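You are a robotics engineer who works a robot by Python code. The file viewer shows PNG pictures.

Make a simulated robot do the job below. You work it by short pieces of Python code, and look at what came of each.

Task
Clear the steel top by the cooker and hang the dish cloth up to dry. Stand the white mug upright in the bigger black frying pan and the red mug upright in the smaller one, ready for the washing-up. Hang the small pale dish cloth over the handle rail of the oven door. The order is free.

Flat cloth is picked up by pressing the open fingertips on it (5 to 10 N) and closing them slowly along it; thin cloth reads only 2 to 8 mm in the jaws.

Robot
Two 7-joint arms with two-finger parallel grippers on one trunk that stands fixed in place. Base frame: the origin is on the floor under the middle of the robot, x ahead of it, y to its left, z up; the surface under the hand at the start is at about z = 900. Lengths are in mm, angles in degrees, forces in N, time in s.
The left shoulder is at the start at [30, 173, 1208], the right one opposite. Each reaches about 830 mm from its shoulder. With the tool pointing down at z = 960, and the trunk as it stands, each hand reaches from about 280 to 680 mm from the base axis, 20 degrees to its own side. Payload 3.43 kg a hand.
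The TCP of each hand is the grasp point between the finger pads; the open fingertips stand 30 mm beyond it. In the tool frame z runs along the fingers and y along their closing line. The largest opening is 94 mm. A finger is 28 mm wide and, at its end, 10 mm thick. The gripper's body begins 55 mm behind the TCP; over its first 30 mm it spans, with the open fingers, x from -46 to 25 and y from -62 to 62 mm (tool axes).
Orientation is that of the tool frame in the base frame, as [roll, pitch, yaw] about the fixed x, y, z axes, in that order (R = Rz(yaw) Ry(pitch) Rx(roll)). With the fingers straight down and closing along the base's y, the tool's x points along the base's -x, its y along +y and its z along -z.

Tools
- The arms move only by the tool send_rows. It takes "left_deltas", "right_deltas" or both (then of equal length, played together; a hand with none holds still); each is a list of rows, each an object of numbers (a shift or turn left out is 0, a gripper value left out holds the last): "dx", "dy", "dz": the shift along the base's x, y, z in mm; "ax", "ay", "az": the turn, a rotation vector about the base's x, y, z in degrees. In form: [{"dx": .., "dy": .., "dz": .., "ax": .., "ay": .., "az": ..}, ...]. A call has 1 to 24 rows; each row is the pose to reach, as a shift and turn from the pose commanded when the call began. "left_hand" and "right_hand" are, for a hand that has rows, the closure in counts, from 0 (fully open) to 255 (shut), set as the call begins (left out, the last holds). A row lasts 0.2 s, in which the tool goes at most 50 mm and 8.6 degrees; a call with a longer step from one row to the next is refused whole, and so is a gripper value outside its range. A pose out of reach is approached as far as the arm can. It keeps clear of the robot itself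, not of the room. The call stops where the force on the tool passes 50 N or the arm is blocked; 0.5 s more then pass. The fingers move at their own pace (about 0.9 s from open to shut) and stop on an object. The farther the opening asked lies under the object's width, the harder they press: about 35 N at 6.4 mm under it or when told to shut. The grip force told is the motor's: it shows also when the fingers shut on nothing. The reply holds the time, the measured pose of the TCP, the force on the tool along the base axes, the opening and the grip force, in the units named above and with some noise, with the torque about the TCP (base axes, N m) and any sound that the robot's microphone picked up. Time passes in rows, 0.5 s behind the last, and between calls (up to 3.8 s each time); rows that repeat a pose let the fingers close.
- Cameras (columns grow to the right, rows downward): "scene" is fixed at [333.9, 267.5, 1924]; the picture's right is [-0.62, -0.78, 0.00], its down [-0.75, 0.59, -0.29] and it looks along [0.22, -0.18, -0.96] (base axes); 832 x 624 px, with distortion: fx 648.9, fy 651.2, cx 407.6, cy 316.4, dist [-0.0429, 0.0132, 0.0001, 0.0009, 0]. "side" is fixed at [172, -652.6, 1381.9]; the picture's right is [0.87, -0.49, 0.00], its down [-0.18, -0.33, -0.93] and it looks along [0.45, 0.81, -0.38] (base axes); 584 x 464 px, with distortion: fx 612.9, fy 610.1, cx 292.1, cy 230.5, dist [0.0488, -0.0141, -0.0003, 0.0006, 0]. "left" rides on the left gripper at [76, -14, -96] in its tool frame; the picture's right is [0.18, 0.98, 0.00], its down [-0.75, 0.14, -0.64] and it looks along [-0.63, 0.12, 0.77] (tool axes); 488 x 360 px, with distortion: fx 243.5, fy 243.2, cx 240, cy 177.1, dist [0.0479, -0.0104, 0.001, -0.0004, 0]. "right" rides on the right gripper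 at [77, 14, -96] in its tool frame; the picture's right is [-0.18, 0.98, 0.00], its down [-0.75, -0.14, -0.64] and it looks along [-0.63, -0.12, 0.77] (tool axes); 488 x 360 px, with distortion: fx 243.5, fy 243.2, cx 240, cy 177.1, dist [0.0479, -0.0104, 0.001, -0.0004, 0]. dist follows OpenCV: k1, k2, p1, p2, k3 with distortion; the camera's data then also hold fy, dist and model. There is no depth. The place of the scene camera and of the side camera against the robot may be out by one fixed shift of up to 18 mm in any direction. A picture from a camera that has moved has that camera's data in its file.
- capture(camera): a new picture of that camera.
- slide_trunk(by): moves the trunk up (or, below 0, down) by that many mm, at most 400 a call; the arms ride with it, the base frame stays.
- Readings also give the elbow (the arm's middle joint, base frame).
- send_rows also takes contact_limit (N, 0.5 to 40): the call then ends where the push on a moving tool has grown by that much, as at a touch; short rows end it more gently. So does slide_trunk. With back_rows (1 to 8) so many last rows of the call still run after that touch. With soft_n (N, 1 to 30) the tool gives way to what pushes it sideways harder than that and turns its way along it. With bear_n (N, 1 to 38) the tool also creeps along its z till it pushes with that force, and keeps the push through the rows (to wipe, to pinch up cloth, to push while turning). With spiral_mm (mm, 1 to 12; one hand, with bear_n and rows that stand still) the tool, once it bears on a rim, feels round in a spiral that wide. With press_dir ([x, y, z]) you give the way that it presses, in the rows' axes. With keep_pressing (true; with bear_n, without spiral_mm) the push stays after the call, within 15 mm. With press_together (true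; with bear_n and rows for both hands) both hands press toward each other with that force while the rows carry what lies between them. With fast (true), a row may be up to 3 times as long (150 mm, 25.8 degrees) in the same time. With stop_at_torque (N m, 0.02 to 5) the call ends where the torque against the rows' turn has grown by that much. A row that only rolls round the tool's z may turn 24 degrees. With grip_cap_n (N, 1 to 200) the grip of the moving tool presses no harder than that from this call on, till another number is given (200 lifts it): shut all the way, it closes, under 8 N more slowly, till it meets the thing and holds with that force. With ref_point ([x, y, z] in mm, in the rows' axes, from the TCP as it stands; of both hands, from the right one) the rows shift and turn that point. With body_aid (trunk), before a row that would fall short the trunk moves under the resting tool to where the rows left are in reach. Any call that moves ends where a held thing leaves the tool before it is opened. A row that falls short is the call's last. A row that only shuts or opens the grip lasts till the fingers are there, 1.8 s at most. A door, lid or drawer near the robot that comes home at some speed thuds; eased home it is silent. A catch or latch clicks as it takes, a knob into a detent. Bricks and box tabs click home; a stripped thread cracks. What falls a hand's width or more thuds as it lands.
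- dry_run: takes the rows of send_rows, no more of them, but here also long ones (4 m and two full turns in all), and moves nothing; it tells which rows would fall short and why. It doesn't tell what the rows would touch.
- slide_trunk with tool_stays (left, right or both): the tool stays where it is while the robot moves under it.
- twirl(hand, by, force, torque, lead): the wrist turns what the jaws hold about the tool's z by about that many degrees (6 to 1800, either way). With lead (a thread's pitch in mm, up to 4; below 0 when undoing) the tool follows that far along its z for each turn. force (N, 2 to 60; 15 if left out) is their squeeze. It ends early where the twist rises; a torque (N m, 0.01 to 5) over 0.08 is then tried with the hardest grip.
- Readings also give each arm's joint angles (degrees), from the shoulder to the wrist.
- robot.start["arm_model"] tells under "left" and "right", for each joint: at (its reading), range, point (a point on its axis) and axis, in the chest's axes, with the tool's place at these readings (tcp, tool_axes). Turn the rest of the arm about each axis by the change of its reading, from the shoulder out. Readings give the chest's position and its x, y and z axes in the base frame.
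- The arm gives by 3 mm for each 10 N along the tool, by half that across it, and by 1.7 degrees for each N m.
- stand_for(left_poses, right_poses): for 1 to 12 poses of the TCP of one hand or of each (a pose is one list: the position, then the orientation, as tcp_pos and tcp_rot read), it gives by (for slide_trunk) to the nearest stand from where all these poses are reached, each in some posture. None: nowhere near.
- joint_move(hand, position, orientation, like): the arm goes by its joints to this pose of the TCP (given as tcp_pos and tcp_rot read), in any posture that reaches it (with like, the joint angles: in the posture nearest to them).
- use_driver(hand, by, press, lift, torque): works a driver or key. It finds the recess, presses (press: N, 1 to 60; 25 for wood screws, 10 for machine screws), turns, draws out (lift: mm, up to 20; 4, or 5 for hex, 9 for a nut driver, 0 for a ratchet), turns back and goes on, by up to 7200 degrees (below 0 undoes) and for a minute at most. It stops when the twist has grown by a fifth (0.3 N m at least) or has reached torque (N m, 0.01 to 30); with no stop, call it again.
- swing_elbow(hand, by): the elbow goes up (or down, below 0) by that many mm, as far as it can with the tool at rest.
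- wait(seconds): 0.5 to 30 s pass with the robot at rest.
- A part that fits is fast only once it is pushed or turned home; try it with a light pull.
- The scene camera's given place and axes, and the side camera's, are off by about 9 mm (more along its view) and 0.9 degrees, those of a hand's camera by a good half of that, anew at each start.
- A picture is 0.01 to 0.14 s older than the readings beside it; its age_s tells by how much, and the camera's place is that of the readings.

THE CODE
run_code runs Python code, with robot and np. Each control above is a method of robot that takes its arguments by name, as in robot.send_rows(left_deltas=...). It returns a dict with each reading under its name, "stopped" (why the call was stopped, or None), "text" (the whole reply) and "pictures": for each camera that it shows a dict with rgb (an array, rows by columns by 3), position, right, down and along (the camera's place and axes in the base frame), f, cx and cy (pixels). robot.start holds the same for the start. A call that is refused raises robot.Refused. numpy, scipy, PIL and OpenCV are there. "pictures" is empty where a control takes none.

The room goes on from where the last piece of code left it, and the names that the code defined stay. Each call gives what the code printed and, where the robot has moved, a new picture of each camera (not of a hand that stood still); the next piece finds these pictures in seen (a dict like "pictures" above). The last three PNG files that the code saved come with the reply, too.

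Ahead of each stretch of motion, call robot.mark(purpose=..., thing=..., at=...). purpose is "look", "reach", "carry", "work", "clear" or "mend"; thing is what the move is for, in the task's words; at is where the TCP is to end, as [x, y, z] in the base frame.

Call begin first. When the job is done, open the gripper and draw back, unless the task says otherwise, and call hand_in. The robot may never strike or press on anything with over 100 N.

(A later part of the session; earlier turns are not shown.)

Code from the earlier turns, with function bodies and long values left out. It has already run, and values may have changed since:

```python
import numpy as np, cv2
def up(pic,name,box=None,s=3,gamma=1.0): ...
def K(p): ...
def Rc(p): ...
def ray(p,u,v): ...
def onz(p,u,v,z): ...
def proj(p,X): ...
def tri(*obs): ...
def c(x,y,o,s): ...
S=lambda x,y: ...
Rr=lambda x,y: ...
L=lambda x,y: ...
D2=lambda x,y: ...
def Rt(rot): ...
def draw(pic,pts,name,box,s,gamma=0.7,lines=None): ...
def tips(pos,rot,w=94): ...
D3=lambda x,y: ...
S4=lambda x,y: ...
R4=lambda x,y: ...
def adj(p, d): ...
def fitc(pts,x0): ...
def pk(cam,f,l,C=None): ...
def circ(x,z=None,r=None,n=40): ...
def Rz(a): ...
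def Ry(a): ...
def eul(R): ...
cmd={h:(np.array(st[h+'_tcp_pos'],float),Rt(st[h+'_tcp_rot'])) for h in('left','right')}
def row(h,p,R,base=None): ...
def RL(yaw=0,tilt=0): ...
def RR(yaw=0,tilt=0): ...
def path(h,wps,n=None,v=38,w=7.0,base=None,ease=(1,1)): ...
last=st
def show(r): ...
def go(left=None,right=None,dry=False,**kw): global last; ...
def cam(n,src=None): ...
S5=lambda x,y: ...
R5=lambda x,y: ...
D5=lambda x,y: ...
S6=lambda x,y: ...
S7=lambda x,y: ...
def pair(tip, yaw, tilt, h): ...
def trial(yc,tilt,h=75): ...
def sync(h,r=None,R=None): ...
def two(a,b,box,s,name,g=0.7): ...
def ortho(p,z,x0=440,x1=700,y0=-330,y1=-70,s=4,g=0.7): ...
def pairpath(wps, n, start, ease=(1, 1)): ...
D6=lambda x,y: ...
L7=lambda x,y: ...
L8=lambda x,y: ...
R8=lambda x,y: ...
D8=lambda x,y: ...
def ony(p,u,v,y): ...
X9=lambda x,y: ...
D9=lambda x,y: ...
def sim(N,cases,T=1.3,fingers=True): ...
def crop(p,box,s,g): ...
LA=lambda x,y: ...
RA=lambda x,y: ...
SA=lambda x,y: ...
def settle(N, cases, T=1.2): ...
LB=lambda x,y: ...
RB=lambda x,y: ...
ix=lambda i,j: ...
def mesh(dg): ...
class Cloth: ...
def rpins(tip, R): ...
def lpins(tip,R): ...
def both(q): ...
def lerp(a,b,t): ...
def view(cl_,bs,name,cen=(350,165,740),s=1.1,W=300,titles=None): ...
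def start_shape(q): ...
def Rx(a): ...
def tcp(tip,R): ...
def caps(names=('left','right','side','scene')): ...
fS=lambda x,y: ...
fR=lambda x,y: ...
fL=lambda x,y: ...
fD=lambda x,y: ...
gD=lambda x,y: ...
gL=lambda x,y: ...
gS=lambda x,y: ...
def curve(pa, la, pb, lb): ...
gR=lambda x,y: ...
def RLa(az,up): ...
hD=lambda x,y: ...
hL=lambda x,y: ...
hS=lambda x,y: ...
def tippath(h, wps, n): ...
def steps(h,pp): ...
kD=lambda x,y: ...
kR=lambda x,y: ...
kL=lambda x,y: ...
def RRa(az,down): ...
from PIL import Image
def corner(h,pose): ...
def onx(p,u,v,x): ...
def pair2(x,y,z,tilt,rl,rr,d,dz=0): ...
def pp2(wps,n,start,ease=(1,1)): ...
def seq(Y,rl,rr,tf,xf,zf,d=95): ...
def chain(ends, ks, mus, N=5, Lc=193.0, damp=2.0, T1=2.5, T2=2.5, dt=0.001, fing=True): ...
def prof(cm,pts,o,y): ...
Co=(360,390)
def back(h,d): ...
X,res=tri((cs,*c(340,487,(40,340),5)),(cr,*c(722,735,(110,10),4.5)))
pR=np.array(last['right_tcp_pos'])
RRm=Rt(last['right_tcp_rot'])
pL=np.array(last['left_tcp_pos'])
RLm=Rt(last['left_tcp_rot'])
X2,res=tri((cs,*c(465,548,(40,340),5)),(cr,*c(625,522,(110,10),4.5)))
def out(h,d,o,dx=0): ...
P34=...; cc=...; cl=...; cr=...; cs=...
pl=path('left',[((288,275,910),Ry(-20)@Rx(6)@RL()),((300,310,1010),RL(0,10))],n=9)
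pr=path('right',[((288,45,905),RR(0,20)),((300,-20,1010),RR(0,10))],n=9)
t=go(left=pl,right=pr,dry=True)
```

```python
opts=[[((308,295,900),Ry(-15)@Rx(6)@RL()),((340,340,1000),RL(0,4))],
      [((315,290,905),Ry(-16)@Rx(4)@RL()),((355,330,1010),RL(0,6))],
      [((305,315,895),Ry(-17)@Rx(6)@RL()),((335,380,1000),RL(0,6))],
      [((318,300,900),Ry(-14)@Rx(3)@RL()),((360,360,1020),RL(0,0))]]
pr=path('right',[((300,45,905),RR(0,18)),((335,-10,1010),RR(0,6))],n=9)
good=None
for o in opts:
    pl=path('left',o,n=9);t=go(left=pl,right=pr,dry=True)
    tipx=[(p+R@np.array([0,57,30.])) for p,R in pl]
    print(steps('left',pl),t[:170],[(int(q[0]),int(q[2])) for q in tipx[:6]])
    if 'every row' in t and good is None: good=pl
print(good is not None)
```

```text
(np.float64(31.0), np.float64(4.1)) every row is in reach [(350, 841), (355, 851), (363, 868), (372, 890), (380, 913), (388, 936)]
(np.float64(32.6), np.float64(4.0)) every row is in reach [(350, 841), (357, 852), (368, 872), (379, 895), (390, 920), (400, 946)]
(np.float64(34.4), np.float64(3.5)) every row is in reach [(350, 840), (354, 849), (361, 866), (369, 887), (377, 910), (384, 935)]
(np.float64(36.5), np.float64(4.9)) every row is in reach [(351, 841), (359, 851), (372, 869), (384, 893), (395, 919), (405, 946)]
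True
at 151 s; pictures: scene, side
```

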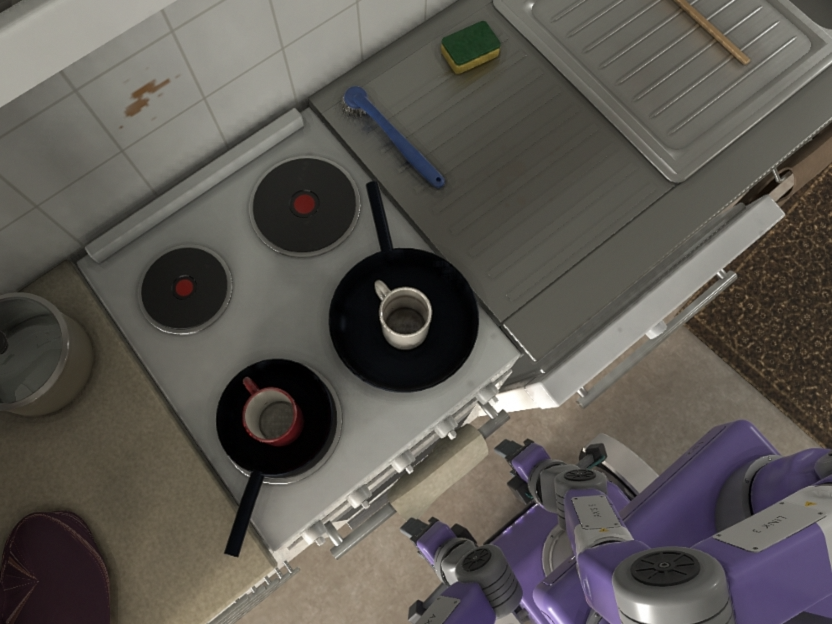

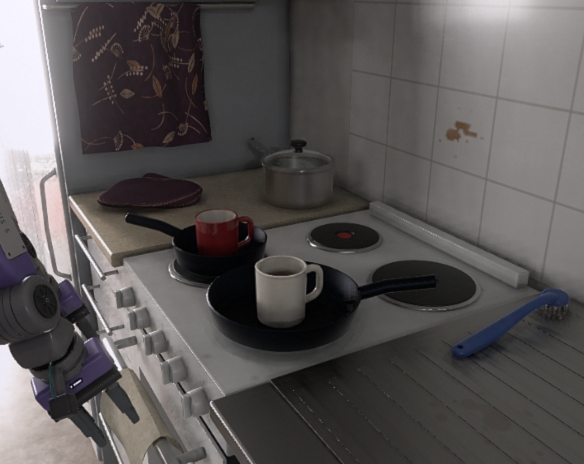

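```python
robot.mark(purpose='clear',thing='dish cloth',at=[338,165,1005])
r=go(left=good,right=pr,left_hand=0,right_hand=0)
P35=caps()
r2=robot.wait(seconds=3);print(r2['text'][:200])
P36=caps()
a=np.hstack([crop(p['scene'],(360,390,540,550),4,0.8) for p in (P34,P36)]);Image.fromarray(a).save('c.png')
a=np.hstack([crop(p['side'],(50,260,250,464),3.5,0.7) for p in (robot.start['pictures'],P36)]);Image.fromarray(a).save('s.png')
a=np.hstack([p['scene']['rgb'] for p in (robot.start['pictures'],P36)]);Image.fromarray(a).save('a.png')
```

```text
stopped: None t 153.1
left [340.9, 338.8, 1002.4] [175.6, 0.0, 90.1] F [-0.5, 0.0, 0.7] T [0.0, 0.06, 0.03] w 94.1 gf 0.0 el [118.2, 409.4, 1413.4] q [68.8, 28.5, 48.3, 127.6, -68.3, 40.0, -59.8]
right [335.4, -10.6, 1012.7] [-173.7, -0.4, -90.2] F [-0.4, -0.7, 0.5] T [0.01, 0.01, 0.0] w 94.0 gf 0.1 el [189.9, -84.0, 1476.4] q [-51.5, 41.0, -25.6, 130.0, -14.4, 17.5, -46.2]
   left joints allow a turn about the tool's z of: [120.0, -350.0]
   right joints allow a turn about the tool's z of: [300.0, -170.0]
   trunk travel left (down, up): [-325.0, 85.0]
   chest position: [-0.9, -0.3, 1208.3]
clock: 156.1
left_tcp_pos: [340.9, 338.6, 1002.1]
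left_tcp_rot: [175.7, -0.1, 90.3]
left_ft_force: [-0.3, 0.2, 0.6]
left_mean force: [-0.06, 0.04, 0.08]
left_ft_torque: [-0.02, 0.01, -0.03]
left_grip_
at 156 s; pictures: scene, right, left, side, c.png, s.png, a.png
```

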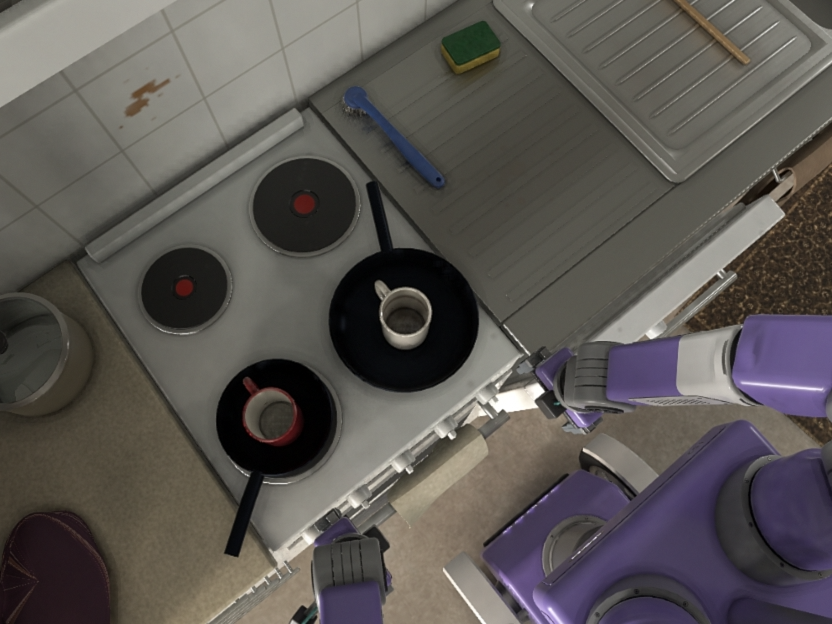

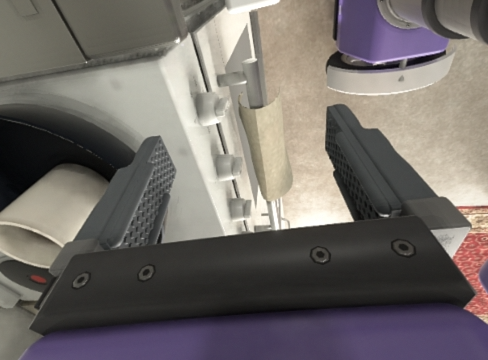

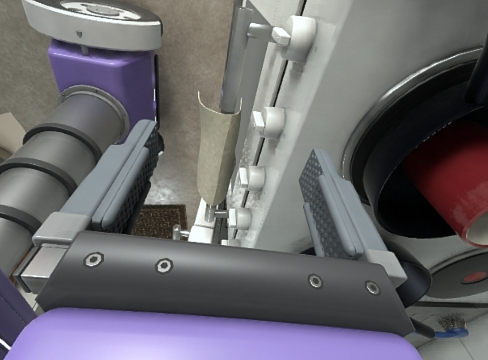

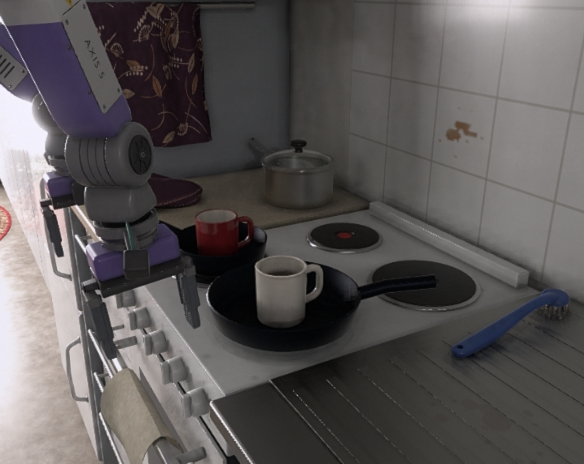

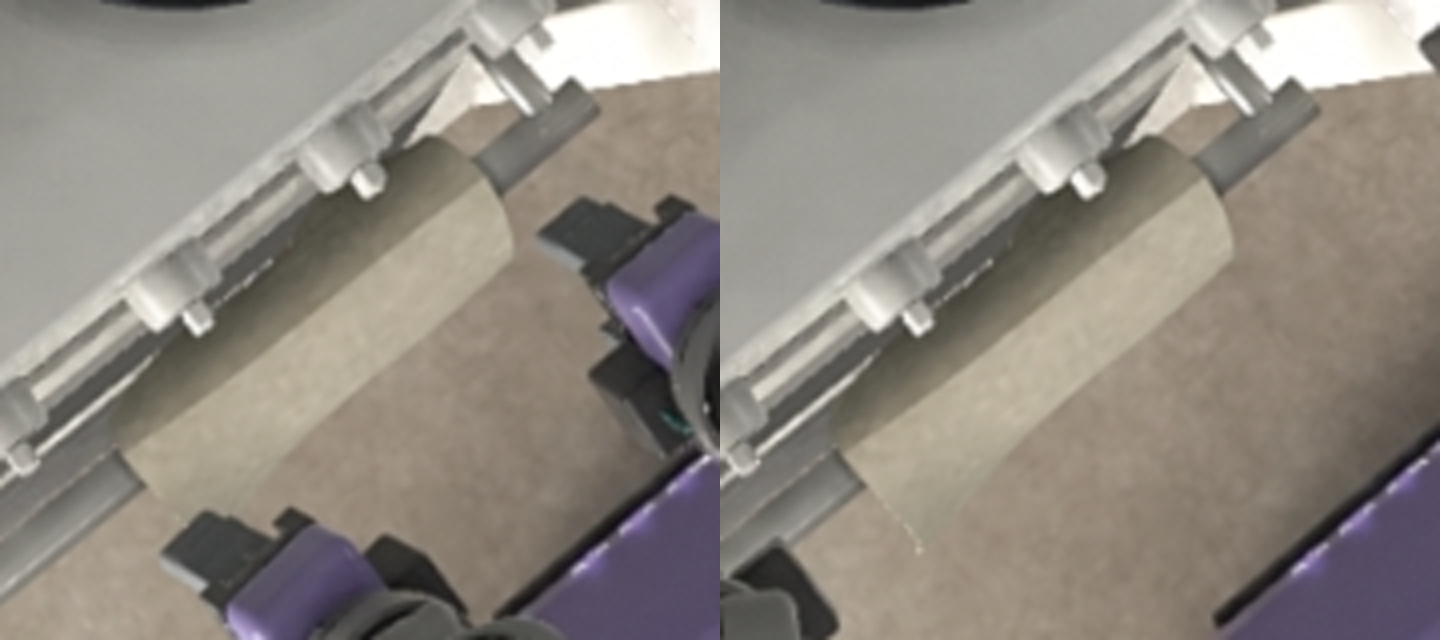

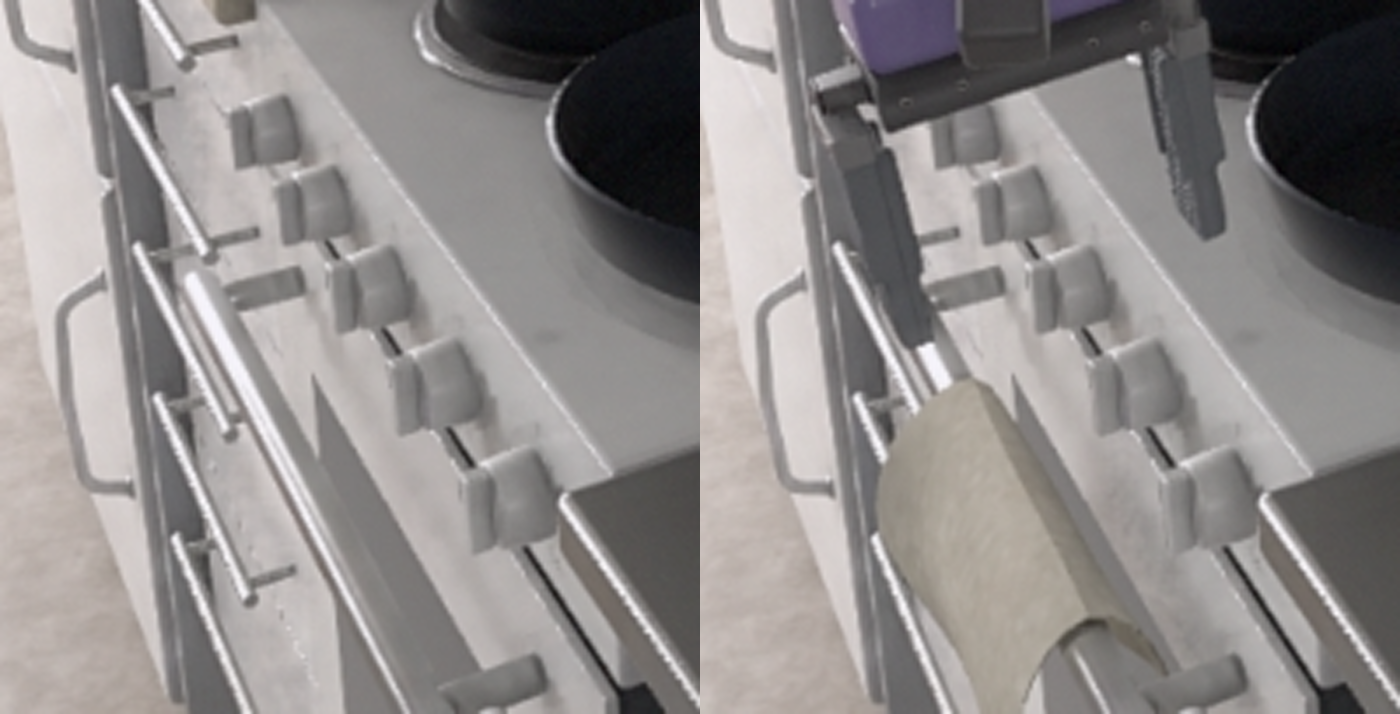

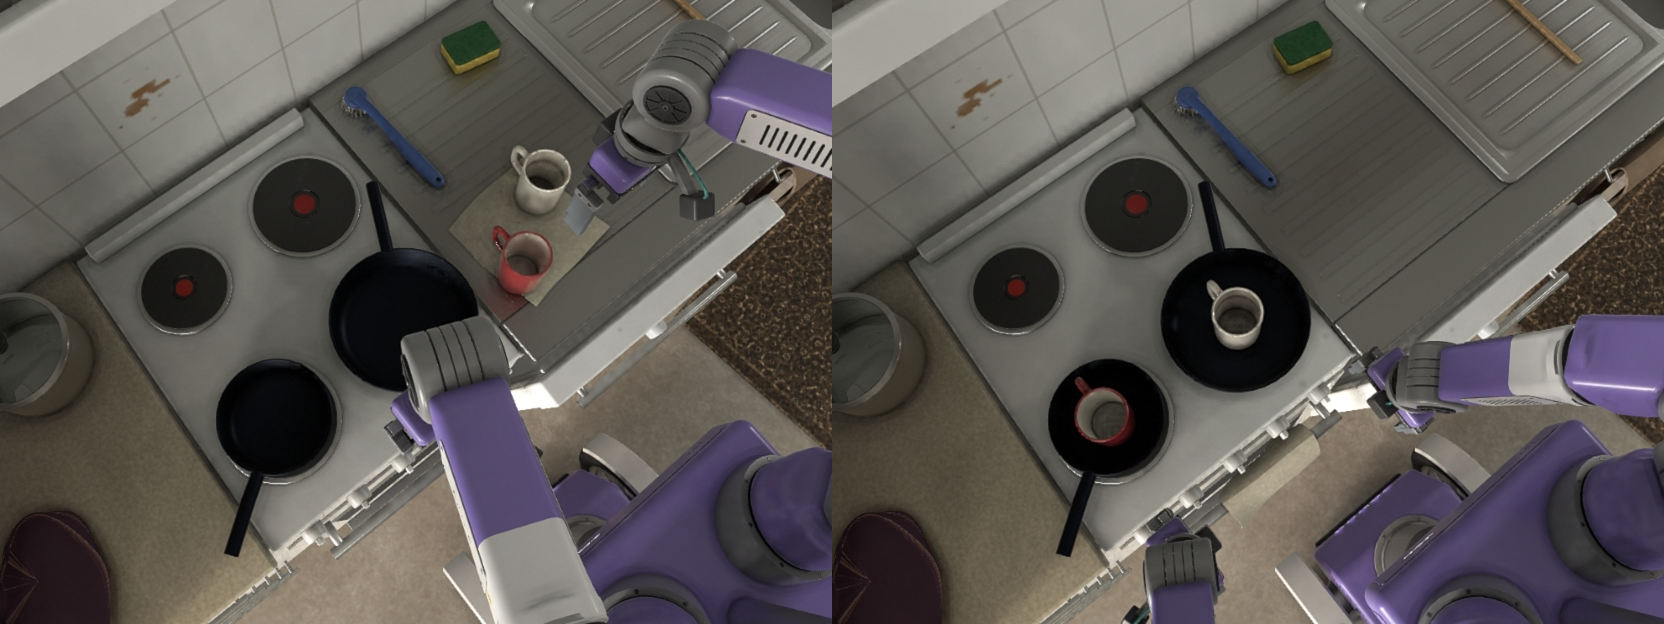

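Request:
hand_in()

```text
Handed in.
```

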